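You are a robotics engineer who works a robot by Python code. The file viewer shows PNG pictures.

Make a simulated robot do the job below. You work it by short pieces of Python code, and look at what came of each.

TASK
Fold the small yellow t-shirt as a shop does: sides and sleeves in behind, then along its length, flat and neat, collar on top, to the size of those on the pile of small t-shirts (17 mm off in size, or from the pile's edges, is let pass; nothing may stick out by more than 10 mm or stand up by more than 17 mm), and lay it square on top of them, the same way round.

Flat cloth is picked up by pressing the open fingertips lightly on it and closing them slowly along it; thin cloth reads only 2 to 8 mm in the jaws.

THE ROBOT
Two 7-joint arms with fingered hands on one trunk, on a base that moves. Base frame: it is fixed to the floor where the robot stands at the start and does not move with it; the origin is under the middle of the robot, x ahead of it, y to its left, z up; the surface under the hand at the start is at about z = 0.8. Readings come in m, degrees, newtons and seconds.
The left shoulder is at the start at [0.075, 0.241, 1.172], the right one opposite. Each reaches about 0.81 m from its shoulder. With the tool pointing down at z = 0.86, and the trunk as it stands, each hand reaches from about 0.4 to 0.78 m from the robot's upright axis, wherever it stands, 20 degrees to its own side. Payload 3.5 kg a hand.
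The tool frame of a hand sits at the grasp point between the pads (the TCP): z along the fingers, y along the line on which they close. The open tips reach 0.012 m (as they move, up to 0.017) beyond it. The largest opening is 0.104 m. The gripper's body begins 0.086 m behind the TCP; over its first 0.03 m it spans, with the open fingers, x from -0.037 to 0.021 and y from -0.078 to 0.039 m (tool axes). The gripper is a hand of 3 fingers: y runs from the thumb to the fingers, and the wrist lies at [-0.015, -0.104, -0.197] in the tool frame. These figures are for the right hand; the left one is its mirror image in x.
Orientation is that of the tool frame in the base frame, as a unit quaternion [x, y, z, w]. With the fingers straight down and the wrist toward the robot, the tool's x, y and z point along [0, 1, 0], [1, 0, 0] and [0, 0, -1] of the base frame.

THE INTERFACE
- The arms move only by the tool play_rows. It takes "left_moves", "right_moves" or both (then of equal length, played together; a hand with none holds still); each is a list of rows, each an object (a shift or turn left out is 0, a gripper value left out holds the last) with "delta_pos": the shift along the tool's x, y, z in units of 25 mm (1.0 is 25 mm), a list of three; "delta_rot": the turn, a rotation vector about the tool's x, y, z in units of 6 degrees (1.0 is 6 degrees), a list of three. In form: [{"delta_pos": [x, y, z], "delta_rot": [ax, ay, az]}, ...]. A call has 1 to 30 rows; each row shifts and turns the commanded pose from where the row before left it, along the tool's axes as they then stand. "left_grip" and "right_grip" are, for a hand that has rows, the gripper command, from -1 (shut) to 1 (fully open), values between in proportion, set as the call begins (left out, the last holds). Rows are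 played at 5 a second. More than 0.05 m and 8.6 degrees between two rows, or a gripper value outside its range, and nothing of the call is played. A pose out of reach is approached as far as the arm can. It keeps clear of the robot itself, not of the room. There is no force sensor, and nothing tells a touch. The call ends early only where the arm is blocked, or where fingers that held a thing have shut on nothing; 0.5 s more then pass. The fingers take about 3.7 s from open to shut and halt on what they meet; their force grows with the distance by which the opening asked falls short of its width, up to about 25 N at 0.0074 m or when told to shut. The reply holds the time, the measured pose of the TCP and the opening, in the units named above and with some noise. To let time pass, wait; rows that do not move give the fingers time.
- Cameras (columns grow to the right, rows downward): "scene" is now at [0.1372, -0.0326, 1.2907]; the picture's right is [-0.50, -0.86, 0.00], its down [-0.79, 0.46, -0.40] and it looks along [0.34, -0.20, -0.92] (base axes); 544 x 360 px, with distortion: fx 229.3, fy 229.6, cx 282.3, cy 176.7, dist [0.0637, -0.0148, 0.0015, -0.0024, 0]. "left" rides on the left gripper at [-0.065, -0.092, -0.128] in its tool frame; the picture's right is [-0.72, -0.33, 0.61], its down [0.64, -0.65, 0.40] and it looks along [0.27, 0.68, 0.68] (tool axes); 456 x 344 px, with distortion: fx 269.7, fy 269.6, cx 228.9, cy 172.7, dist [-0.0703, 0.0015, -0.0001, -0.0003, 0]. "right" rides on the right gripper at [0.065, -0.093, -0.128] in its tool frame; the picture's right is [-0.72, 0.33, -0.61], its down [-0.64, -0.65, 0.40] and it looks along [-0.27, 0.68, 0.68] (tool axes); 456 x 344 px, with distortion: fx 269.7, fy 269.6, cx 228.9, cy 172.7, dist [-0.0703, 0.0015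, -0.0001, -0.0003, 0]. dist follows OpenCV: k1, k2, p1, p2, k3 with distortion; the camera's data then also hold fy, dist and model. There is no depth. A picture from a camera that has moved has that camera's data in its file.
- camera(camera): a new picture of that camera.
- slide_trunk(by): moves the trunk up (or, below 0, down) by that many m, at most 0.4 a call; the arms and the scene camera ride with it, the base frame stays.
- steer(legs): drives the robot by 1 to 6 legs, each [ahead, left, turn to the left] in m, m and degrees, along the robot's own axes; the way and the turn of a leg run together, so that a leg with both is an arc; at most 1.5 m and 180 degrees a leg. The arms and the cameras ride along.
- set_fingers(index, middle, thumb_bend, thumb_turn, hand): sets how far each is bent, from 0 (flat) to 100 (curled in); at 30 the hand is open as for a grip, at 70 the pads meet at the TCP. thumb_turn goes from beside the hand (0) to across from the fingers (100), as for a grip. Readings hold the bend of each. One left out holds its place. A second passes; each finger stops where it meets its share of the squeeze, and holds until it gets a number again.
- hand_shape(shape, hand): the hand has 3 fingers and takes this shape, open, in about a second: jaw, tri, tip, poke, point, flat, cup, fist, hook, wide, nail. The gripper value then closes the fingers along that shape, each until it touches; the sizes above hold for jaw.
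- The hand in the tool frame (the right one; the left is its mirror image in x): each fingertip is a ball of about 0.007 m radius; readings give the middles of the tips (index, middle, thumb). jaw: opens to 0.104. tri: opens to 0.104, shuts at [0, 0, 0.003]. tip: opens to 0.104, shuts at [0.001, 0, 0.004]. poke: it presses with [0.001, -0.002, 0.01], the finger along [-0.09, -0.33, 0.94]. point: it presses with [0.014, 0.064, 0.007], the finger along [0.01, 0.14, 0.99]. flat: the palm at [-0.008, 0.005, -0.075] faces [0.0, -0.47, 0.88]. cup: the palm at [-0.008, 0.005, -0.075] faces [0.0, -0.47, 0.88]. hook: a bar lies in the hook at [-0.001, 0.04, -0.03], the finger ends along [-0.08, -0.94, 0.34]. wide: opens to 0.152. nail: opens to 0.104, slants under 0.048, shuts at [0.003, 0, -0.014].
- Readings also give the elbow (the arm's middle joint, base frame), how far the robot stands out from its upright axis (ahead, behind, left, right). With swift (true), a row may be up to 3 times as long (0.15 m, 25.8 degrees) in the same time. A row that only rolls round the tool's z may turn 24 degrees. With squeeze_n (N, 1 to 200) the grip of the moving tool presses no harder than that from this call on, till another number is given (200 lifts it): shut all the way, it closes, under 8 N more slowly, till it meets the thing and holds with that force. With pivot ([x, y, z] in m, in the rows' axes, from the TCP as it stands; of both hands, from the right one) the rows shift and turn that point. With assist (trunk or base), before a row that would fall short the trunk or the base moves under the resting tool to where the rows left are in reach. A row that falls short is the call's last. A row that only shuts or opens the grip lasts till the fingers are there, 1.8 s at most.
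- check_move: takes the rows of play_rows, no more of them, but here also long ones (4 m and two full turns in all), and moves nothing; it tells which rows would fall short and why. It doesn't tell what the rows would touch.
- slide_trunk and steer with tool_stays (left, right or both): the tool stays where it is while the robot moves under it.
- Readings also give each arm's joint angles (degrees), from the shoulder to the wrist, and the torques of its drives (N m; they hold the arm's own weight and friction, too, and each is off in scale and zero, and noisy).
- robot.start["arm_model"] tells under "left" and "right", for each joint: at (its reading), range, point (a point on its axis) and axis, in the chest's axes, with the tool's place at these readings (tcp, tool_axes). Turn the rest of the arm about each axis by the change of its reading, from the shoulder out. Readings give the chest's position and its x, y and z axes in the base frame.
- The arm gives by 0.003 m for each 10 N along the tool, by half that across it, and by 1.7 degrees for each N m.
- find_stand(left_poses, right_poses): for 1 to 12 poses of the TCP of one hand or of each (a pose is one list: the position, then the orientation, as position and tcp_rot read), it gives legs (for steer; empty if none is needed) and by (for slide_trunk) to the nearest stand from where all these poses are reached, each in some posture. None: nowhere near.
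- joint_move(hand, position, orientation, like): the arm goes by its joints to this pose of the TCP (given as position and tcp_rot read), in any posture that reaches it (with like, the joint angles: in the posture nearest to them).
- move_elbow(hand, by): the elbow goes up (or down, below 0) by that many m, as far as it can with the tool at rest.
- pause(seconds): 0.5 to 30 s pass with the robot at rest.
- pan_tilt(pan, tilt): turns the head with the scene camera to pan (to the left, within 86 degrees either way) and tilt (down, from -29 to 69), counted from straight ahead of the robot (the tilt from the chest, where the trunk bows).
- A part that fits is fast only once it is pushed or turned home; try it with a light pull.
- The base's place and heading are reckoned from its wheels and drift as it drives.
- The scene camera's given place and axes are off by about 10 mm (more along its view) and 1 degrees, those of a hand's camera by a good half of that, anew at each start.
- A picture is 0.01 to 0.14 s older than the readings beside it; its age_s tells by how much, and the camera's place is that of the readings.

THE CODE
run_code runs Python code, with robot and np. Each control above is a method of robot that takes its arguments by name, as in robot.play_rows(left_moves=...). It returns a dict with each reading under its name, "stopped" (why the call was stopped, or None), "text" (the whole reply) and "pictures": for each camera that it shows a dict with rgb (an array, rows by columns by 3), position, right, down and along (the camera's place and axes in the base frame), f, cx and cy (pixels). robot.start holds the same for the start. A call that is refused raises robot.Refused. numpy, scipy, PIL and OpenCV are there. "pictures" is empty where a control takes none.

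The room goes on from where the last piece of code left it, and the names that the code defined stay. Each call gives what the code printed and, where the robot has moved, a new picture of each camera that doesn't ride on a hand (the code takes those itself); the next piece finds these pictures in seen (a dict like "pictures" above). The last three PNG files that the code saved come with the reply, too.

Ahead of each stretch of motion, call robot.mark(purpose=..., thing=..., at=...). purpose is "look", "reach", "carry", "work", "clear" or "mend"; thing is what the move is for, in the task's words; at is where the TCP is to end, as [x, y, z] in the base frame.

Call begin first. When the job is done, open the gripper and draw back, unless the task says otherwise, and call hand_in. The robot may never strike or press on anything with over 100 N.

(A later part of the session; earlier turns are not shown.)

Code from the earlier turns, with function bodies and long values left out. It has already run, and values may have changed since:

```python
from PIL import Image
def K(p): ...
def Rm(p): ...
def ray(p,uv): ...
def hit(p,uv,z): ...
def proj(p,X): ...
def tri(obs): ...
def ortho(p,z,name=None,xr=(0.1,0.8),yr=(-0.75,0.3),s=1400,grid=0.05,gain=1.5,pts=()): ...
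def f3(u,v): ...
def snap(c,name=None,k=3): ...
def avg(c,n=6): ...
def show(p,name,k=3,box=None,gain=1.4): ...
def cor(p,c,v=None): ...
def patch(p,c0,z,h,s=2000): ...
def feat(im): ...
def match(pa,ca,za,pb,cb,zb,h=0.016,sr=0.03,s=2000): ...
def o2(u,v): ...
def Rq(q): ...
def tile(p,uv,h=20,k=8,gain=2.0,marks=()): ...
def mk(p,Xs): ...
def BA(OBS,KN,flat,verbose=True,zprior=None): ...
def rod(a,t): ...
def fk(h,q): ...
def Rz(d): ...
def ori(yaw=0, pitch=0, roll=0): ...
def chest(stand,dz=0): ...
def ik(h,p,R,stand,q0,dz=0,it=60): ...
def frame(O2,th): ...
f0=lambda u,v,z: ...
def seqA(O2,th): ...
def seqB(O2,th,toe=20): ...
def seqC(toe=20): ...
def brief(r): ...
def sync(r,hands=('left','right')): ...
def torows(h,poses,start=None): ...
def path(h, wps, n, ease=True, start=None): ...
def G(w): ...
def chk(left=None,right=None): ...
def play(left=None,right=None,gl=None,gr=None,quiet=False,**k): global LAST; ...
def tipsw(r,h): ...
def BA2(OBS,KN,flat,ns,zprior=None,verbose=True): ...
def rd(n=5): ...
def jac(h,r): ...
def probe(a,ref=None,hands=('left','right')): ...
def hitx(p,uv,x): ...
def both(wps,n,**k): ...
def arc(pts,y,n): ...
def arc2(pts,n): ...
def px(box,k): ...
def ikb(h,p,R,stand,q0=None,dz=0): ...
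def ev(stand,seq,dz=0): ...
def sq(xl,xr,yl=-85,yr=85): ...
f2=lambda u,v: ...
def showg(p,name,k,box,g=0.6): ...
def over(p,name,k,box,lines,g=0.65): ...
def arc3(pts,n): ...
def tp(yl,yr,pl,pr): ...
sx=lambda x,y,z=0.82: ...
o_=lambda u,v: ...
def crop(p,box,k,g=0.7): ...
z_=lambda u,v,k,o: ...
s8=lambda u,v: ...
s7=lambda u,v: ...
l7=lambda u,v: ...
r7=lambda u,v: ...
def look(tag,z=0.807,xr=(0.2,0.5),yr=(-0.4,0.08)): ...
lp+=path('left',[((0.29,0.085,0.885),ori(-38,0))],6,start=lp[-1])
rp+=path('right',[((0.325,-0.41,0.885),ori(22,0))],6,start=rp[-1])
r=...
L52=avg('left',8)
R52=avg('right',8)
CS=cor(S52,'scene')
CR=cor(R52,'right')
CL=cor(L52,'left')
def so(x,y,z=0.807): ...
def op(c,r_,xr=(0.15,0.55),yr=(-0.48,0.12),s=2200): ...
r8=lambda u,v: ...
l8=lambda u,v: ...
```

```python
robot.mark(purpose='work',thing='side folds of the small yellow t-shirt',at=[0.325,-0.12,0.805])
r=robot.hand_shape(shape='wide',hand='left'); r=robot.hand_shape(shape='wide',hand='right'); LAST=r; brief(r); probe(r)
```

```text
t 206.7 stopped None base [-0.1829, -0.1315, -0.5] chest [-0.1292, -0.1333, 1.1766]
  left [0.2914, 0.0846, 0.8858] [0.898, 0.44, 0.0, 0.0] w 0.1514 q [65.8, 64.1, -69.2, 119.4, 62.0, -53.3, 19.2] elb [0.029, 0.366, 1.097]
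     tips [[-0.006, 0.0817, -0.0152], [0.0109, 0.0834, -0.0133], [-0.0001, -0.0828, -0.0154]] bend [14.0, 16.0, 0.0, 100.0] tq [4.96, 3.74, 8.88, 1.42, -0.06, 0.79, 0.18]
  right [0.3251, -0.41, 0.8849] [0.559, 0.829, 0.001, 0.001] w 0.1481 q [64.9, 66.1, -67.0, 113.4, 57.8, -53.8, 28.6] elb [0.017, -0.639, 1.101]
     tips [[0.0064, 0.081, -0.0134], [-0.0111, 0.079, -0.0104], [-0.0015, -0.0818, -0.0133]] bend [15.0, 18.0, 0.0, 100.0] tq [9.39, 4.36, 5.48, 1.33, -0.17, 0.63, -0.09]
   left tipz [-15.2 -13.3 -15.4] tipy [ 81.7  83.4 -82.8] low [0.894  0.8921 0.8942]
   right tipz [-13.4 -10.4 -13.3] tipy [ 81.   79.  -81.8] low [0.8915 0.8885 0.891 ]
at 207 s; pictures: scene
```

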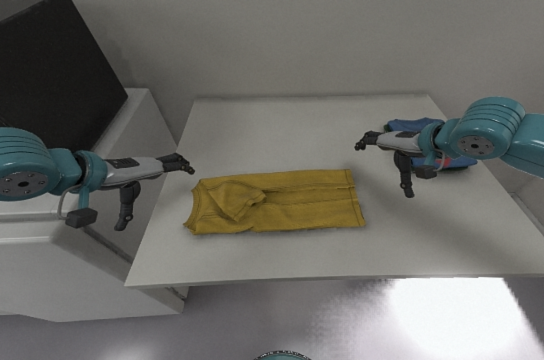

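```python
lp=path('left',[((0.31,-0.03,0.875),ori(-16,0.7)),((0.324,-0.118,0.845),ori(0,0.7)),((0.3245,-0.125,0.8010),ori(0,0.7))],16)
rp=path('right',[((0.321,-0.35,0.855),ori(3,0.7)),((0.321,-0.34,0.825),ori(0,0.7)),((0.321,-0.34,0.7985),ori(0,0.7))],16)
r=chk(lp,rp)
if 'every row is in reach' in r['text']:
    r=play(lp,rp); probe(r)
    look('53')
```

```text
every row is in reach
left fingertips at the last pose, as now bent (base frame): [[0.407, -0.131, 0.817], [0.409, -0.114, 0.815], [0.243, -0.125, 0.815]]
right fingertips at the last pose, as now bent (base frame): [[0.401, -0.334, 0.813], [0.4, -0.351, 0.81], [0.238, -0.341, 0.81]]
left pos [0.3259, -0.1253, 0.8012] err mm [ 1.4 -0.3  0.2] deg [0.1 0.3 0. ] w 0.1514
right pos [0.3211, -0.34, 0.7978] err mm [ 0.1  0.  -0.7] deg [ 0.  -0.1 -0.2] w 0.1519
NOTE ["left joints allow a turn about the tool's z of: [140.0, -100.0]", "right joints allow a turn about the tool's z of: [120.0, -210.0]"]
t 210.4 stopped None base [-0.1829, -0.1315, -0.5] chest [-0.1289, -0.1333, 1.1757]
  left [0.3259, -0.1253, 0.8012] [0.707, 0.707, 0.003, 0.002] w 0.1514 q [60.8, 14.6, -77.9, 96.1, 17.3, -85.3, 76.3] elb [0.131, 0.155, 0.993]
     tips [[-0.006, 0.0817, -0.0152], [0.0109, 0.0834, -0.0133], [-0.0001, -0.0828, -0.0154]] bend [14.0, 16.0, 0.0, 100.0] tq [6.24, -2.86, 7.54, 3.66, -0.56, 0.23, 0.18]
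  right [0.3211, -0.34, 0.7978] [0.708, 0.706, 0.005, 0.005] w 0.1519 q [55.2, 48.5, -71.6, 112.4, 23.7, -69.2, 68.0] elb [0.055, -0.582, 1.027]
     tips [[0.0059, 0.0824, -0.0135], [-0.0111, 0.0833, -0.0136], [0.0001, -0.084, -0.0159]] bend [14.0, 16.0, 0.0, 100.0] tq [9.83, 2.9, 4.7, 2.11, -0.49, 0.32, -0.03]
   left tipz [-15.2 -13.3 -15.4] tipy [ 81.7  83.4 -82.8] low [0.81   0.8081 0.809 ]
   right tipz [-13.5 -13.6 -15.9] tipy [ 82.4  83.3 -84. ] low [0.8055 0.8056 0.8055]
at 210 s; pictures: scene, b.png, a.png
```

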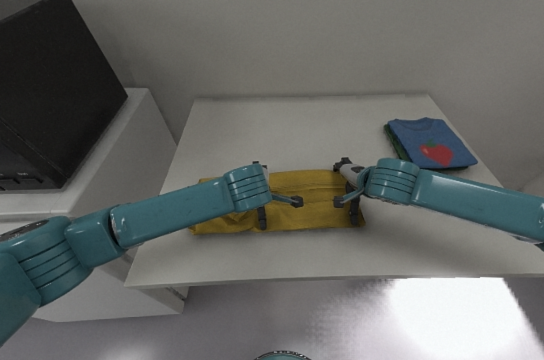

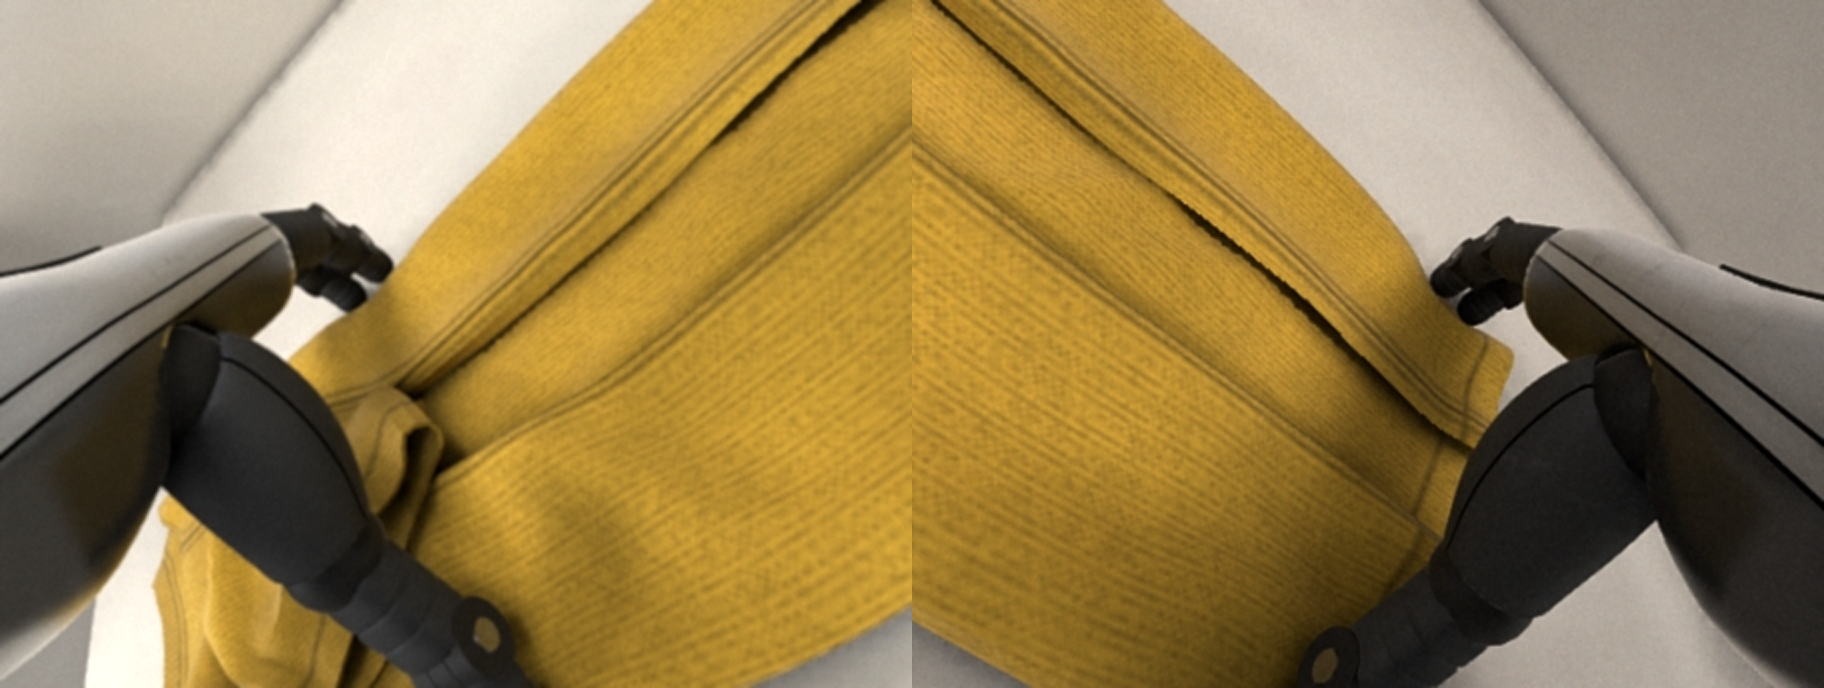

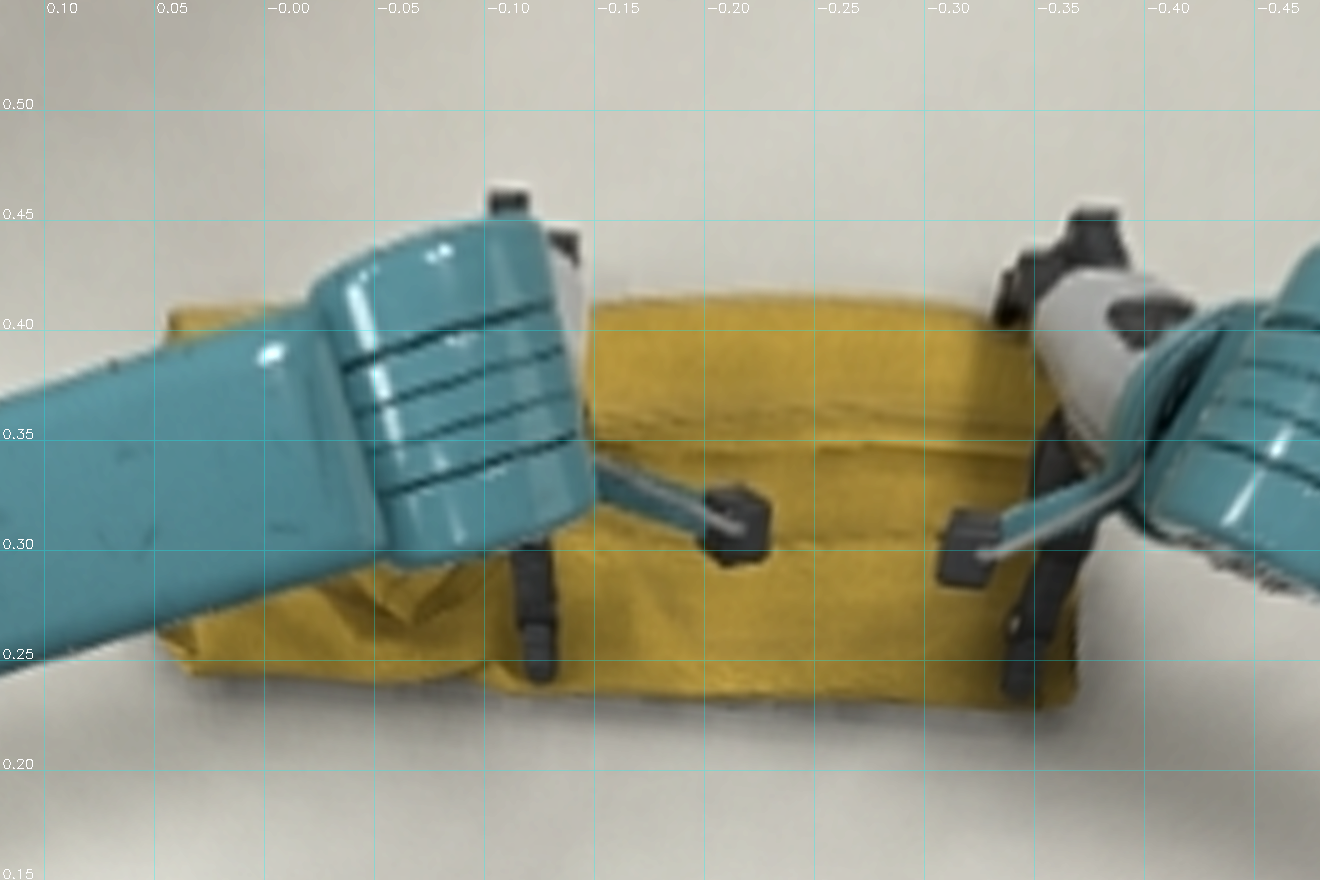

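```python
lp=arc3([(0.3245,-0.125,0.801,0,0.7),(0.324,-0.127,0.822,0,0.7),(0.319,-0.13,0.824,0,0.7),(0.318,-0.13,0.8075,0,0.7)],9)
rp=arc3([(0.321,-0.34,0.7985,0,0.7),(0.320,-0.342,0.822,0,0.7),(0.315,-0.345,0.824,0,0.7),(0.314,-0.345,0.8060,0,0.7)],9)
r=play(lp,rp,gl=0.78,gr=0.78,quiet=True); probe(r)
look('54')
```

```text
left pos [0.3191, -0.1304, 0.8083] err mm [ 1.1 -0.4  0.8] deg [0.2 0.2 0. ] w 0.1358
right pos [0.3135, -0.3451, 0.8055] err mm [-0.5 -0.1 -0.5] deg [ 0.  -0.1 -0.2] w 0.1358
NOTE ["left joints allow a turn about the tool's z of: [150.0, -100.0]", "right joints allow a turn about the tool's z of: [120.0, -210.0]"]
   left tipz [-7.5 -5.2 -7.5] tipy [ 74.7  74.8 -75.1] low [0.8094 0.8072 0.8082]
   right tipz [-6.9 -5.6 -7.5] tipy [ 74.2  74.7 -74.6] low [0.8064 0.8052 0.8049]
at 213 s; pictures: scene, b.png, a.png
```

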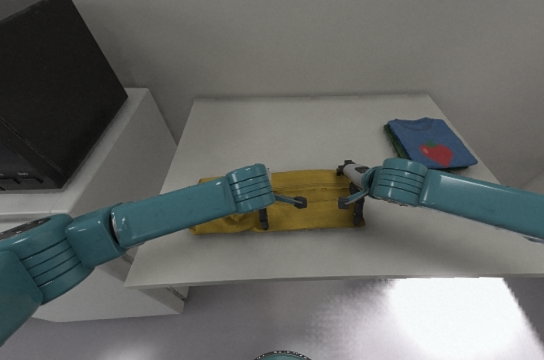

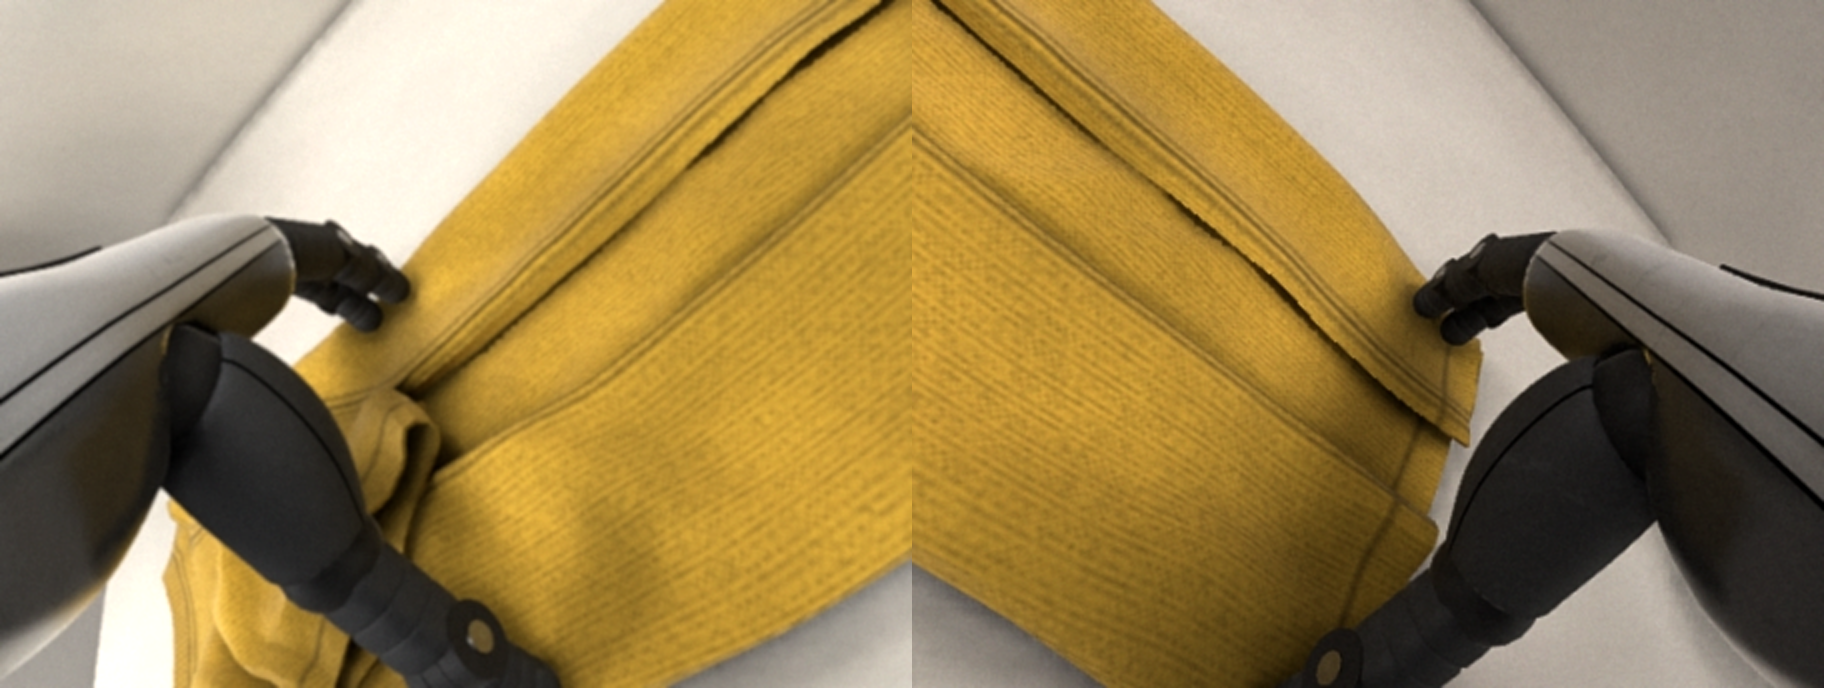

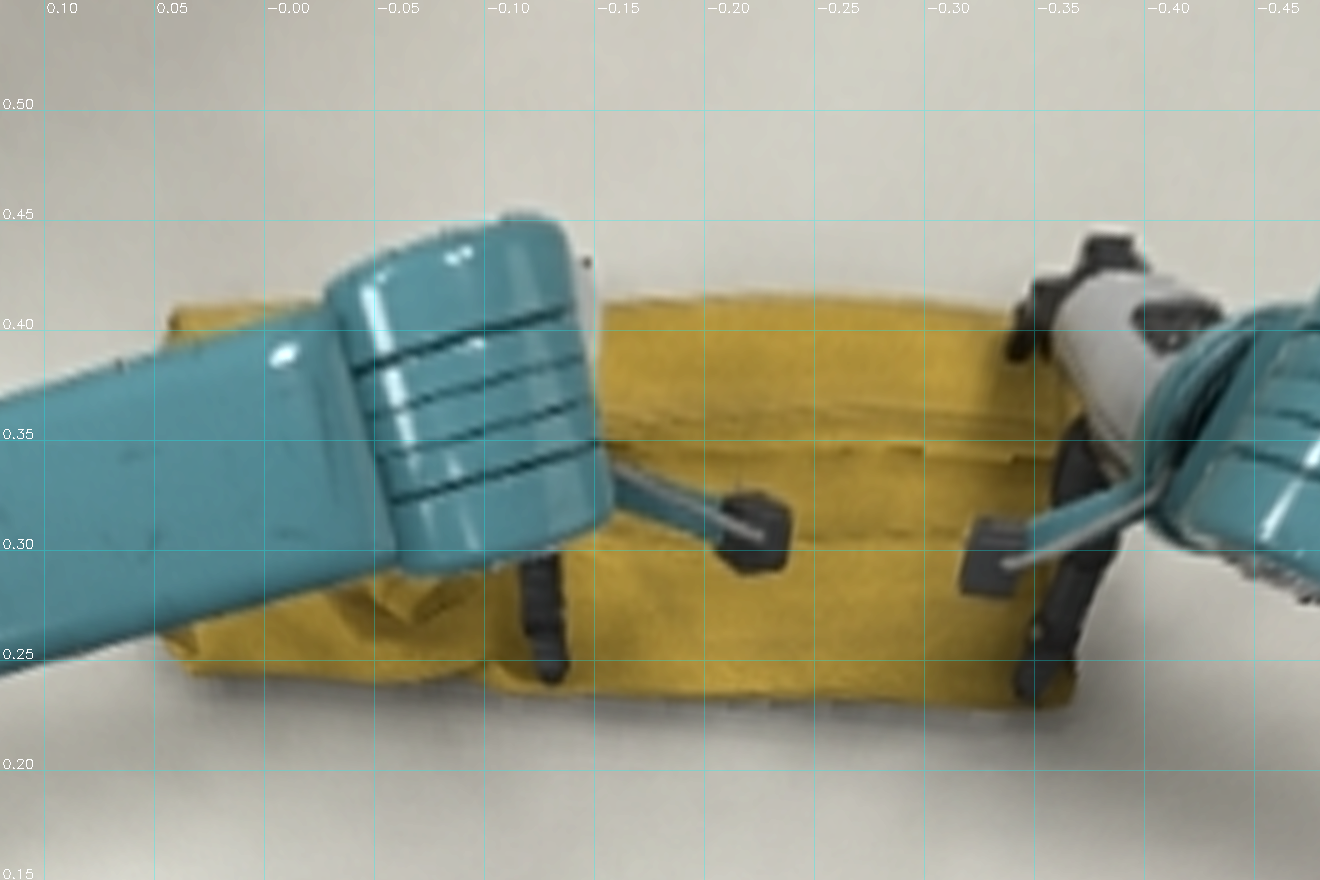

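```python
lp=arc3([(0.318,-0.13,0.8075,0,0.7),(0.319,-0.10,0.807,0,0.7),(0.320,-0.04,0.8075,0,0.7),(0.322,0.018,0.807,0,0.7)],14)
rp=[(np.array([0.314,-0.345,0.8040]),ori(0,0.7))]*14
lp=[(np.array([0.318,-0.13,0.807]),ori(0,0.7))]*2+lp; rp=rp[:2]+rp
r=play(lp,rp,quiet=True); probe(r)
look('55')
```

```text
left pos [0.3229, 0.0176, 0.8081] err mm [ 0.9 -0.4  1.1] deg [ 0.   0.2 -0.2] w 0.1358
right pos [0.3137, -0.3451, 0.8045] err mm [-0.3 -0.1  0.5] deg [ 0.  -0.1 -0.2] w 0.1342
NOTE ["left joints allow a turn about the tool's z of: [210.0, -120.0]", "right joints allow a turn about the tool's z of: [120.0, -210.0]"]
   left tipz [-7.7 -5.2 -7.5] tipy [ 74.   74.8 -75.1] low [0.8094 0.8069 0.808 ]
   right tipz [-6.9 -5.6 -7.1] tipy [ 74.2  74.7 -75. ] low [0.8054 0.8042 0.8035]
at 217 s; pictures: scene, b.png, a.png
```

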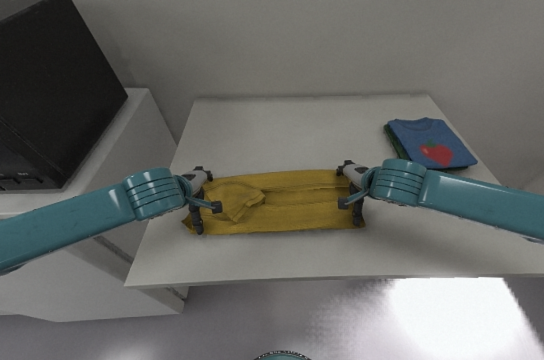

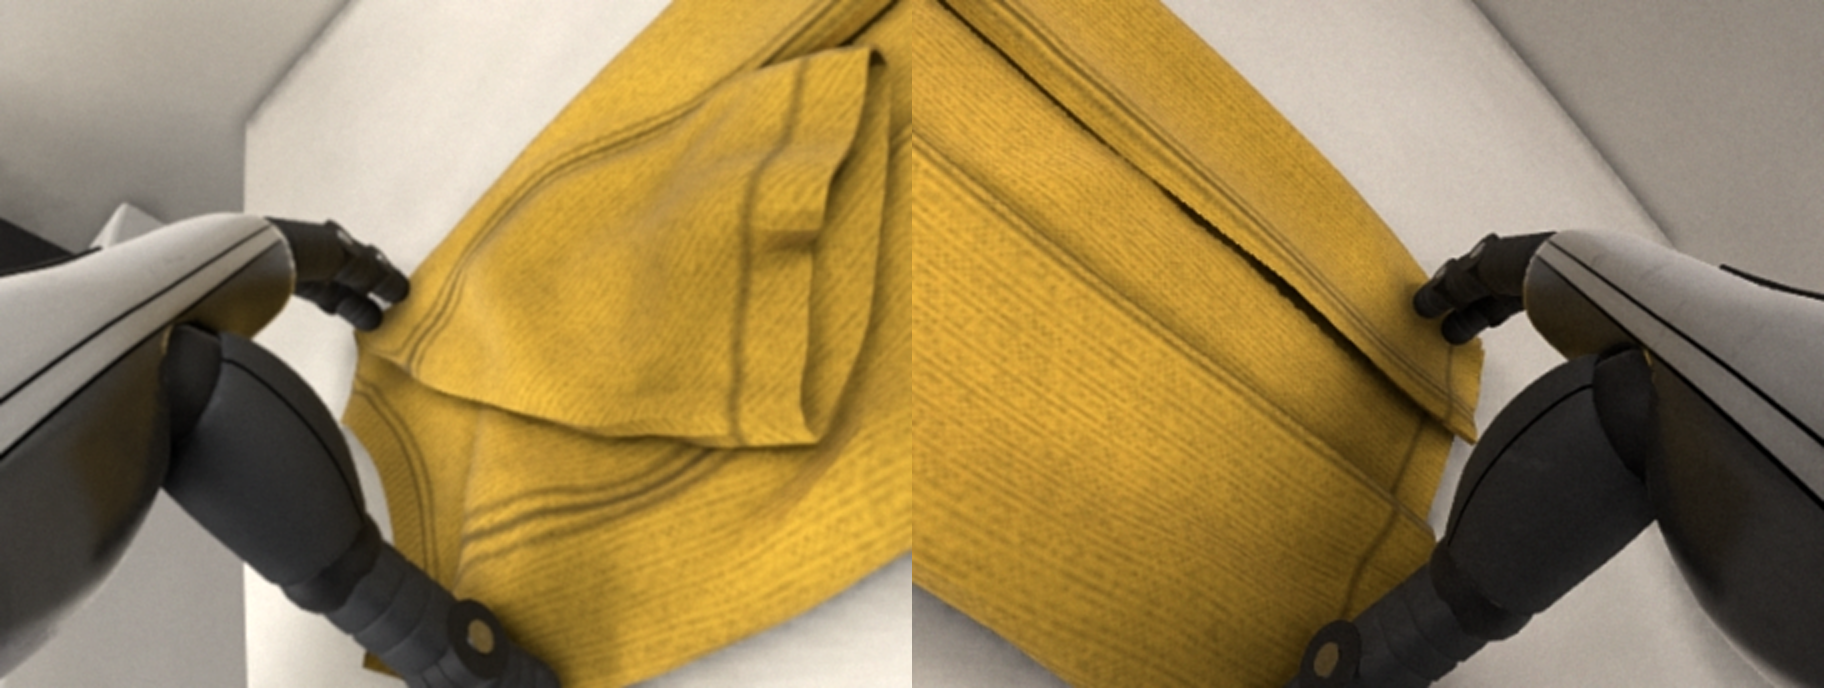

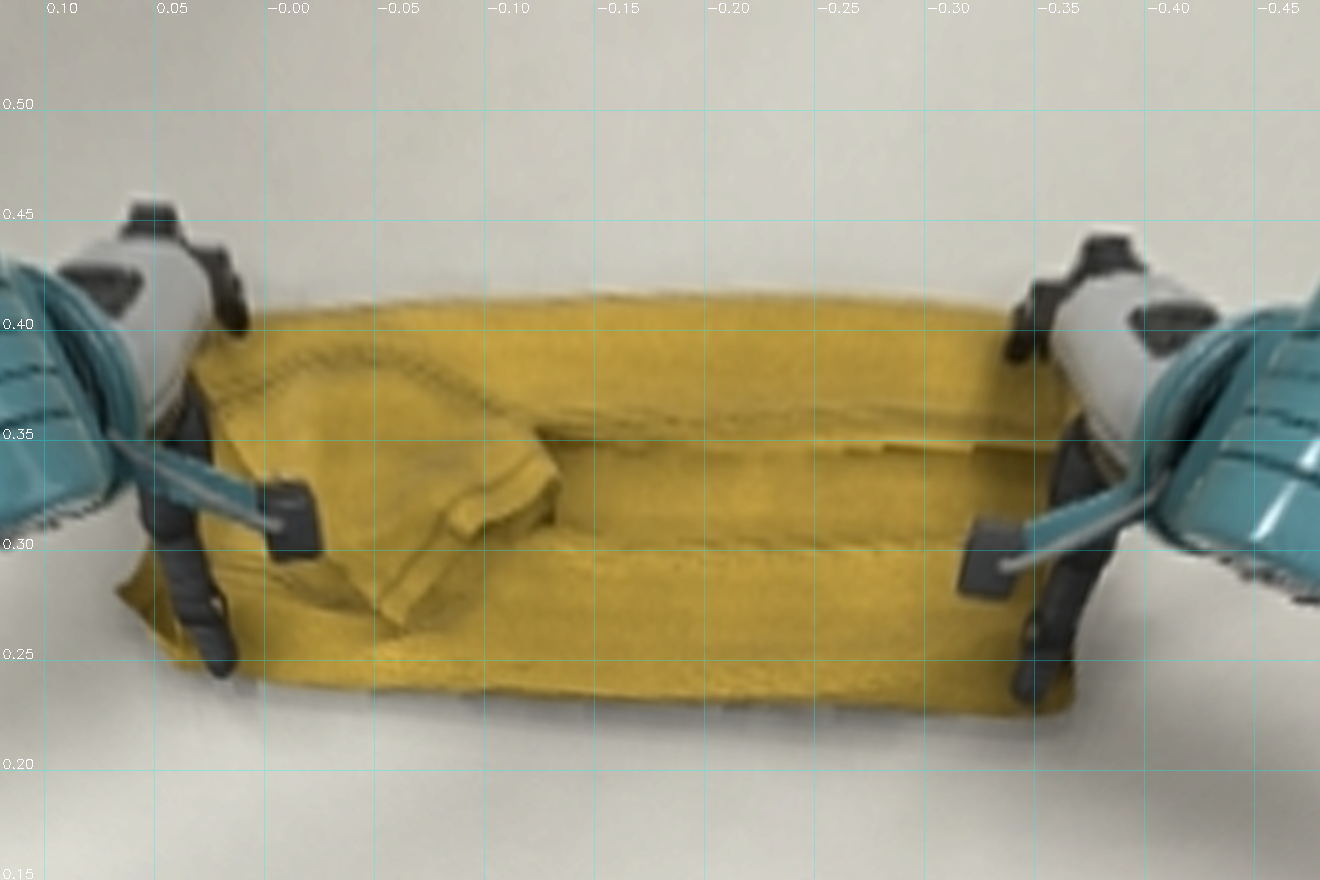

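```python
rp=arc3([(0.314,-0.345,0.804,0,0.7),(0.315,-0.335,0.83,0,0.7),(0.318,-0.25,0.845,4,0.7),(0.320,-0.172,0.832,9,0.7),(0.320,-0.165,0.807,9,0.7)],12)
rp+=arc3([(0.320,-0.165,0.807,9,0.7),(0.320,-0.20,0.8065,7,0.7),(0.319,-0.28,0.8065,3,0.7),(0.314,-0.355,0.8065,0,0.7)],15)
lp=[(np.array([0.322,0.018,0.8035]),ori(0,0.7))]*len(rp)
r=chk(lp,rp)
if 'every row is in reach' in r['text']:
    robot.mark(purpose='work',thing='side folds of the small yellow t-shirt',at=[0.314,-0.355,0.8065])
    r=play(lp,rp,quiet=True); probe(r)
    look('56')
```

```text
every row is in reach
left fingertips at the last pose, as now bent (base frame): [[0.397, 0.011, 0.813], [0.398, 0.028, 0.811], [0.248, 0.017, 0.811]]
right fingertips at the last pose, as now bent (base frame): [[0.388, -0.349, 0.814], [0.389, -0.366, 0.814], [0.236, -0.354, 0.815]]
left pos [0.3232, 0.0172, 0.8044] err mm [ 1.2 -0.8  0.9] deg [0.1 0.1 0. ] w 0.1356
right pos [0.3141, -0.3554, 0.8066] err mm [ 0.1 -0.4  0.1] deg [ 0.2 -0.2  0.2] w 0.1361
NOTE ["left joints allow a turn about the tool's z of: [210.0, -120.0]", "right joints allow a turn about the tool's z of: [120.0, -210.0]"]
   left tipz [-7.3 -5.2 -7.5] tipy [ 73.8  74.8 -75.1] low [0.8054 0.8034 0.8042]
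   right tipz [-6.9 -5.6 -7.6] tipy [ 74.2  74.7 -76. ] low [0.8077 0.8063 0.806 ]
at 223 s; pictures: scene, b.png, a.png
```

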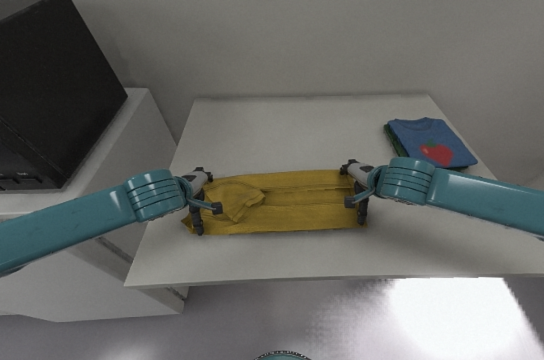

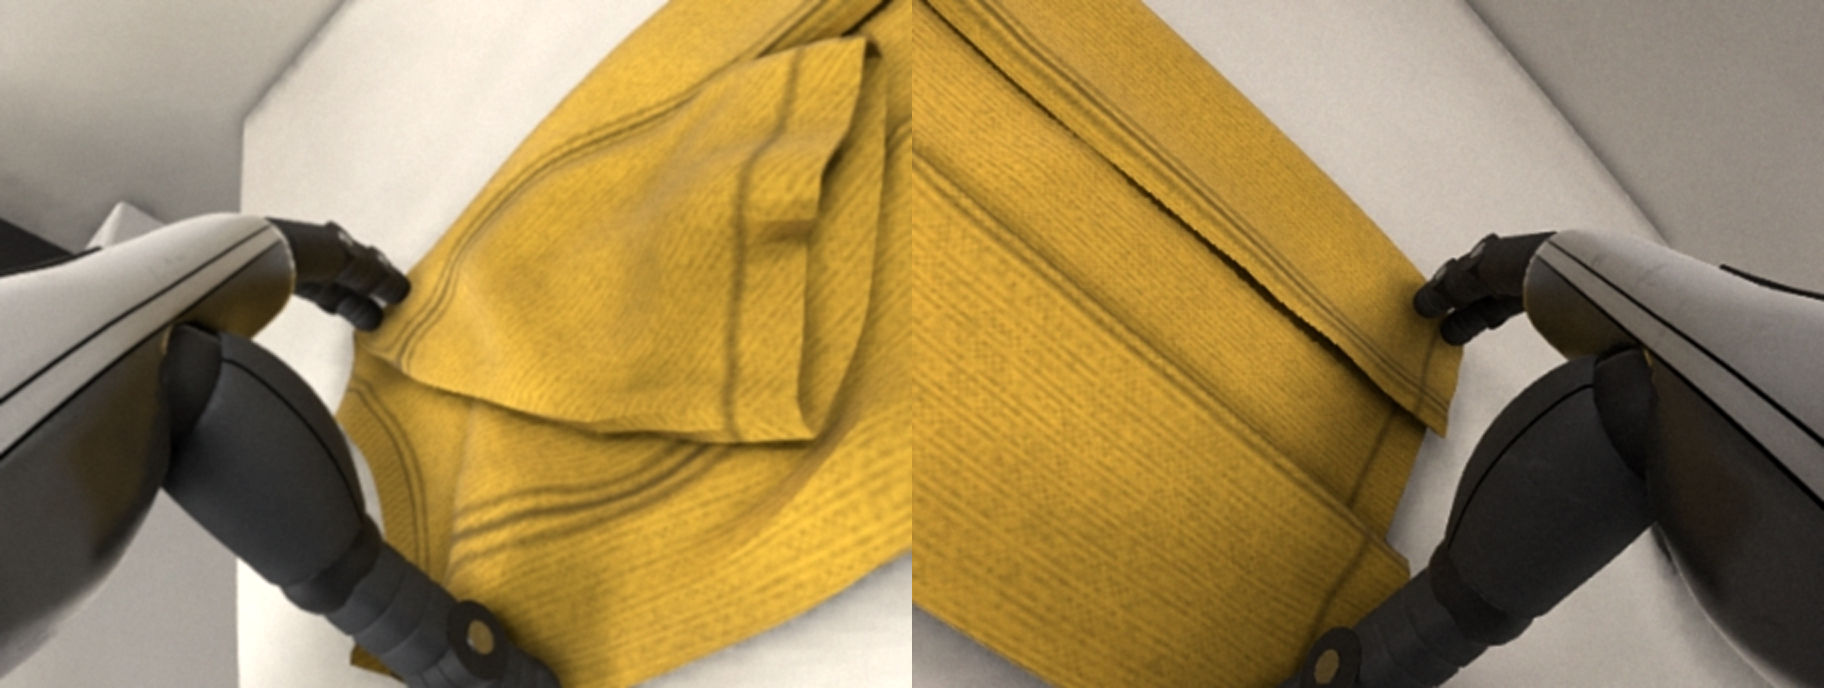

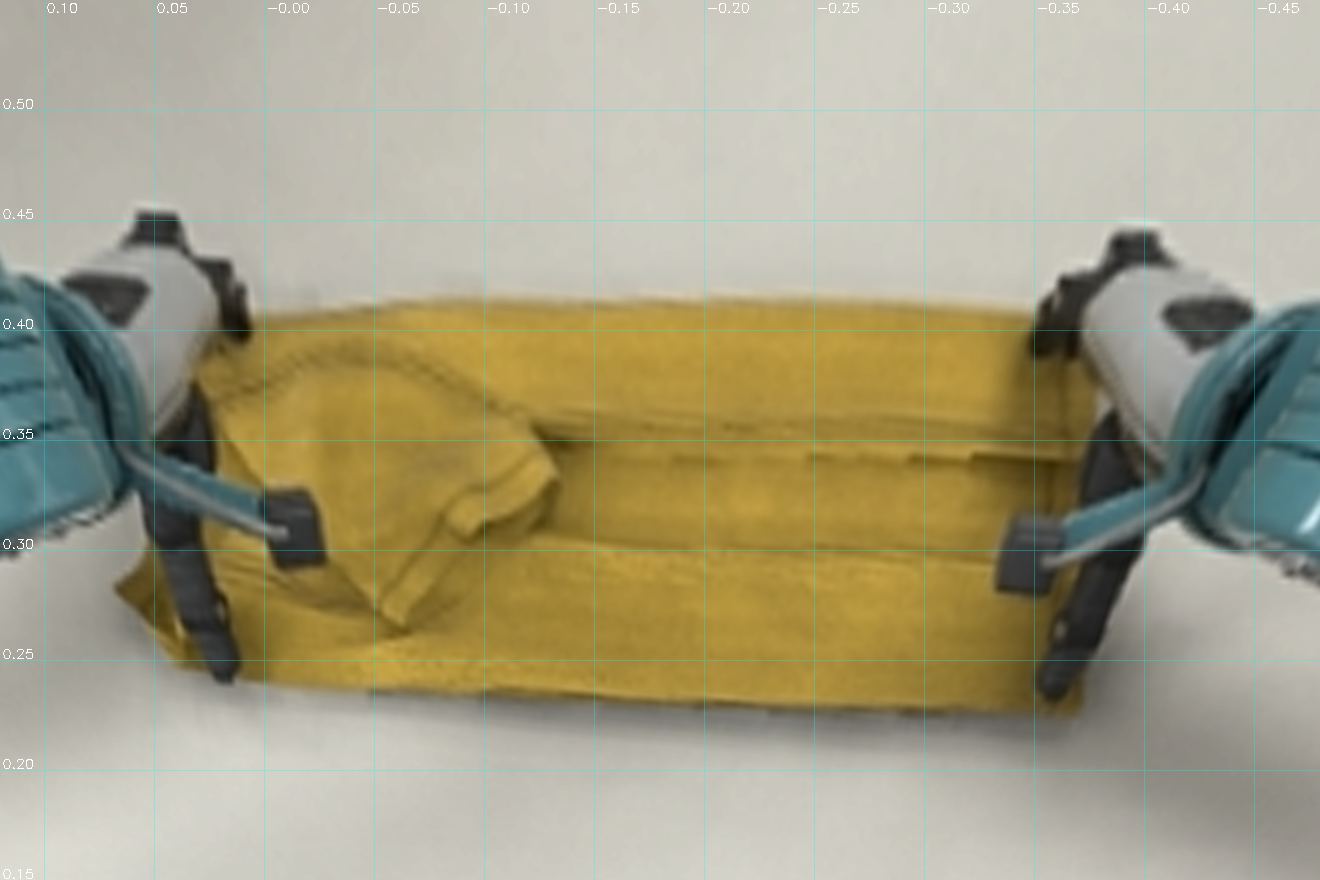

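```python
lp=arc3([(0.322,0.018,0.8035,0,0.7),(0.322,0.02,0.83,0,0.7),(0.315,0.05,0.865,-12,0.7),(0.305,0.075,0.875,-25,0)],9)
rp=arc3([(0.314,-0.355,0.8065,0,0.7),(0.314,-0.36,0.83,0,0.7),(0.31,-0.385,0.865,12,0.7),(0.30,-0.405,0.88,28,0)],9)
robot.mark(purpose='clear',thing='small yellow t-shirt',at=[0.305,0.075,0.875])
r=play(lp,rp,gl=0.0,gr=-0.4,quiet=True); probe(r)
look('57')
```

```text
left pos [0.3065, 0.0743, 0.8755] err mm [ 1.5 -0.7  0.5] deg [0.  0.  0.3] w 0.0749
right pos [0.2994, -0.405, 0.8788] err mm [-0.6  0.  -1.2] deg [ 0.2 -0.3 -0.3] w 0.0451
NOTE ["left joints allow a turn about the tool's z of: [200.0, -130.0]", "right joints allow a turn about the tool's z of: [140.0, -190.0]"]
   left tipz [3.7 3.6 3.5] tipy [ 45.5  44.9 -46.1] low [0.8648 0.8649 0.865 ]
   right tipz [3.8 4.5 3.1] tipy [ 30.2  30.2 -30.7] low [0.8682 0.8675 0.8685]
at 226 s; pictures: scene, b.png, a.png
```

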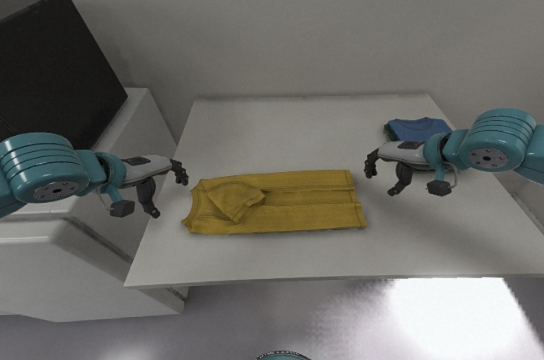

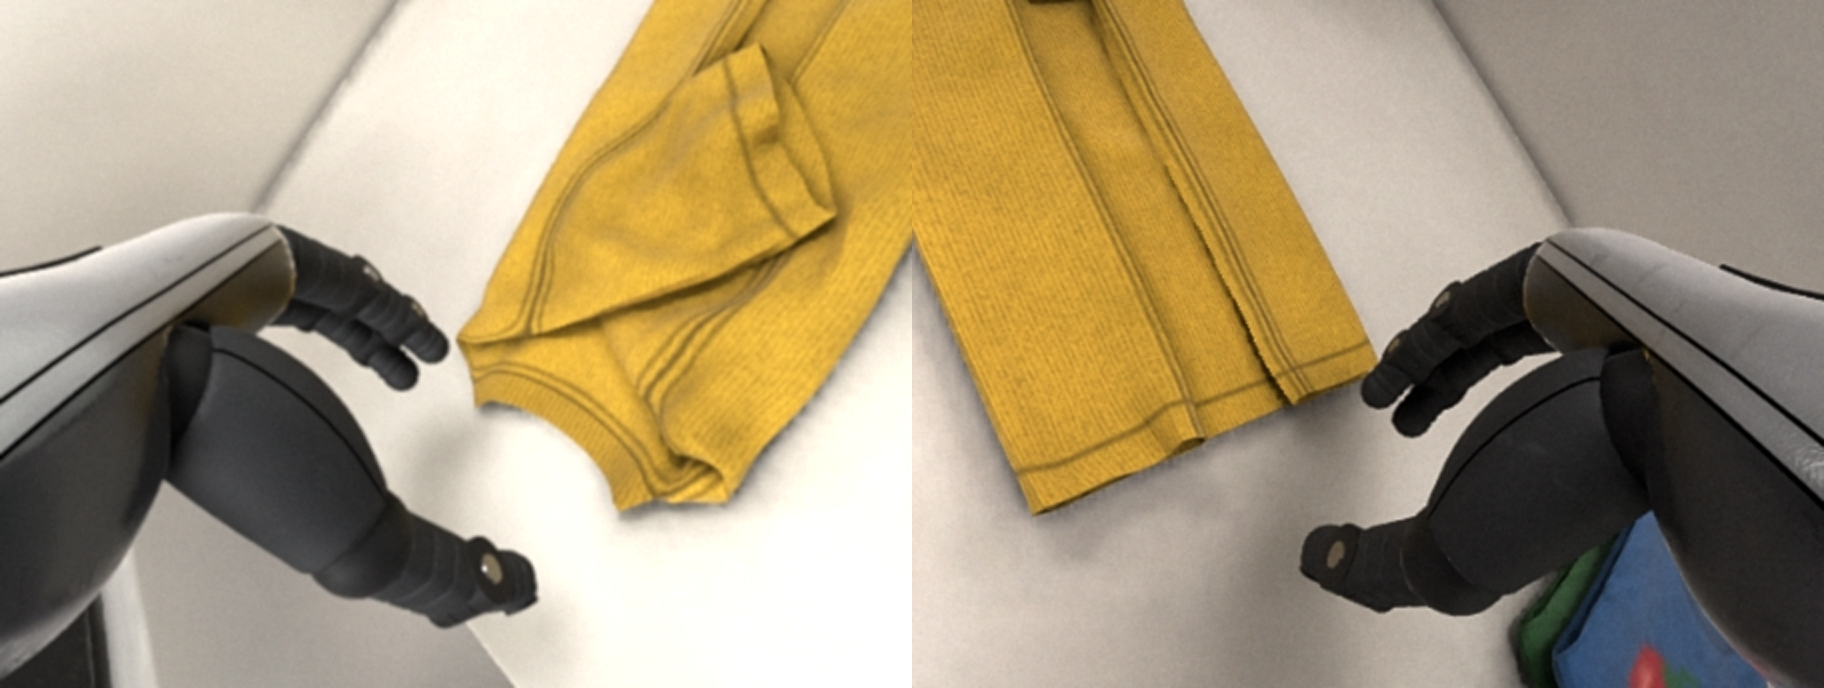

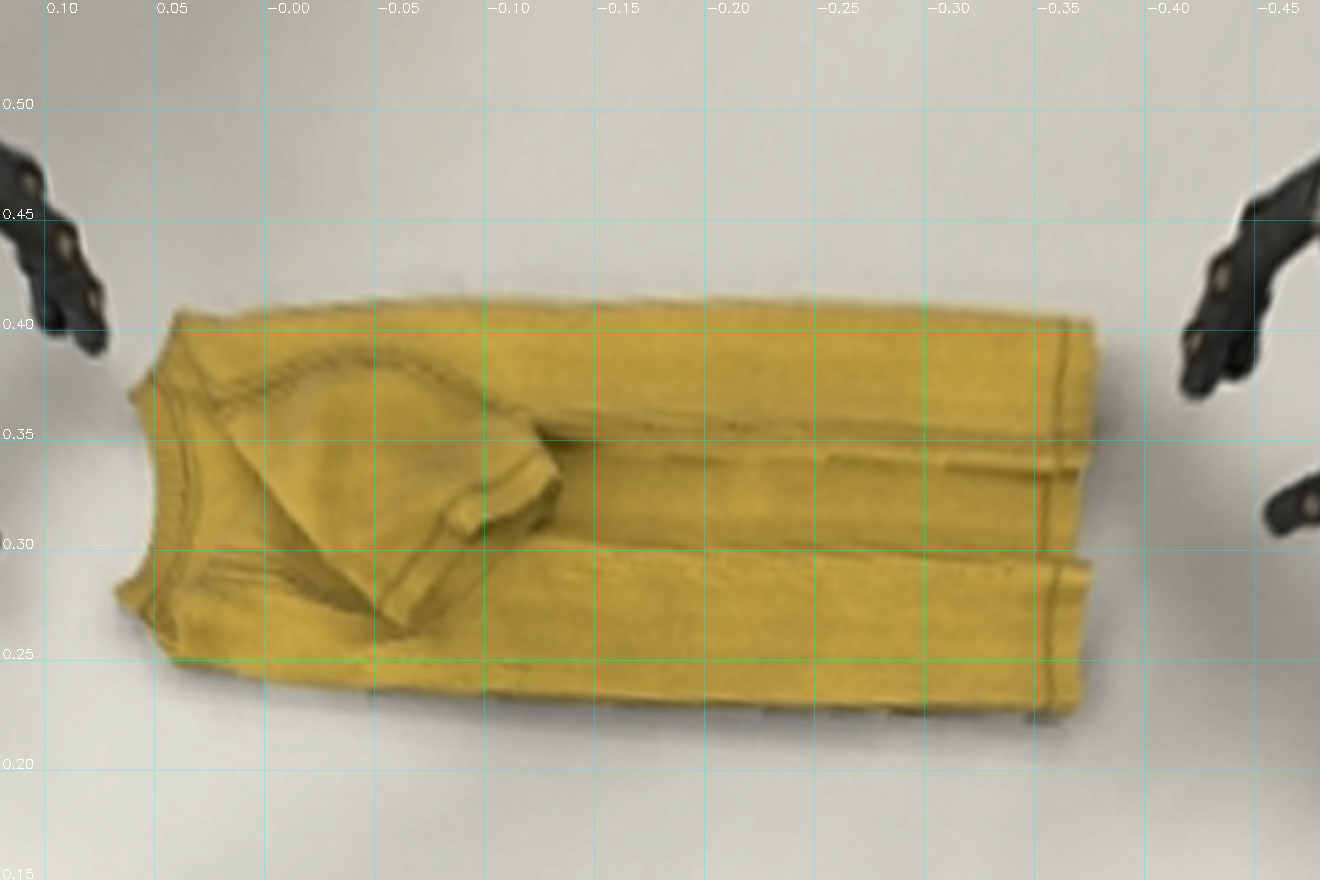

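```python
robot.mark(purpose='work',thing='shoulders of the small yellow t-shirt',at=[0.325,0.018,0.815])
lp=arc3([(0.305,0.075,0.875,-25,0),(0.320,0.035,0.86,-10,1),(0.325,0.018,0.836,-3,1),(0.325,0.018,0.8150,-3,1)],10)
r=play(lp,None,gl=2*0.088/0.152-1,quiet=True); probe(r,hands=('left',))
La=avg('left',2)
lp=arc3([(0.325,0.018,0.815,-3,1),(0.324,0.018,0.8145,-3,1),(0.323,0.018,0.8135,-3,1)],5)
r=play(lp,None,gl=2*0.114/0.152-1,quiet=True); probe(r,hands=('left',))
look('58')
Image.fromarray(np.hstack([crop(q,(0,0,456,344),2,1.2) for q in (La,L58)])).save('b.png')
```

```text
left pos [0.3264, 0.0176, 0.8159] err mm [ 1.4 -0.4  0.9] deg [-0.1  0.1 -0.1] w 0.0869
NOTE ["left joints allow a turn about the tool's z of: [210.0, -120.0]"]
   left tipz [4.1 3.9 2.4] tipy [ 50.9  50.2 -51.6] low [0.8056 0.8058 0.8057]
left pos [0.3243, 0.0173, 0.8153] err mm [ 1.3 -0.7  1.8] deg [-0.1  0.  -0.1] w 0.0847
NOTE ["left joints allow a turn about the tool's z of: [210.0, -120.0]"]
   left tipz [5.3 4.3 3.7] tipy [ 38.8  45.8 -52.7] low [0.8037 0.8048 0.8037]
at 231 s; pictures: scene, a.png, b.png
```

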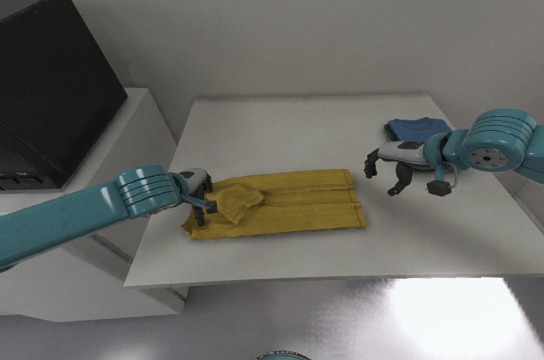

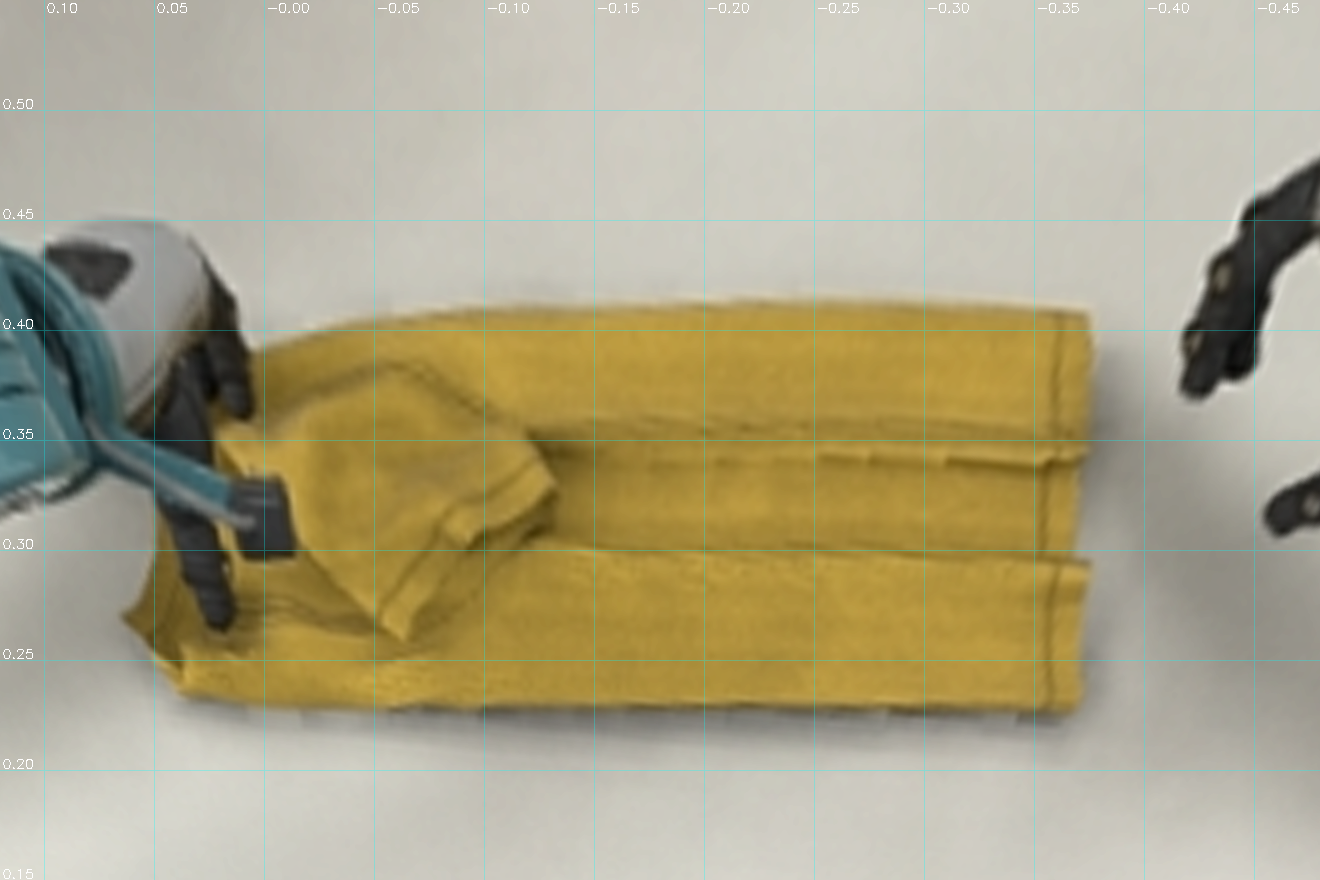

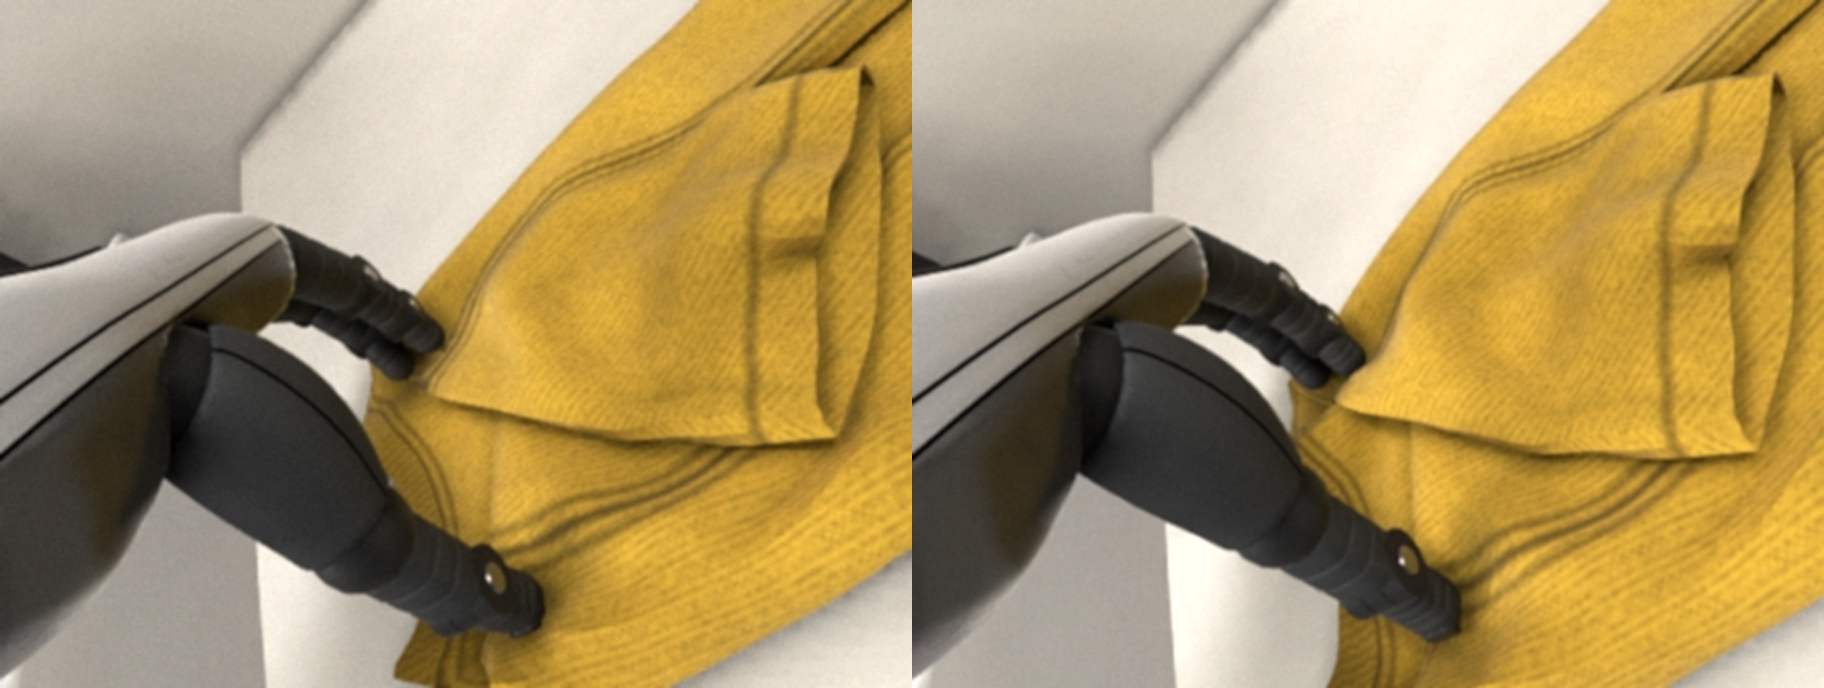

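```python
lp=arc3([(0.323,0.018,0.8135,-3,1),(0.324,0.018,0.8150,-3,1),(0.326,0.018,0.8162,-3,1)],5)
r=play(lp,None,quiet=True); probe(r,hands=('left',)); print(r['left_bend'])
look('59')
```

```text
left pos [0.3274, 0.0172, 0.8169] err mm [ 1.4 -0.8  0.7] deg [-0.1  0.1 -0.1] w 0.0845
NOTE ["left joints allow a turn about the tool's z of: [210.0, -120.0]"]
   left tipz [4.8 4.4 2.8] tipy [ 40.4  45.3 -53.9] low [0.8057 0.8062 0.8063]
[44.0, 41.0, 33.0, 97.0]
at 232 s; pictures: scene, b.png, a.png
```

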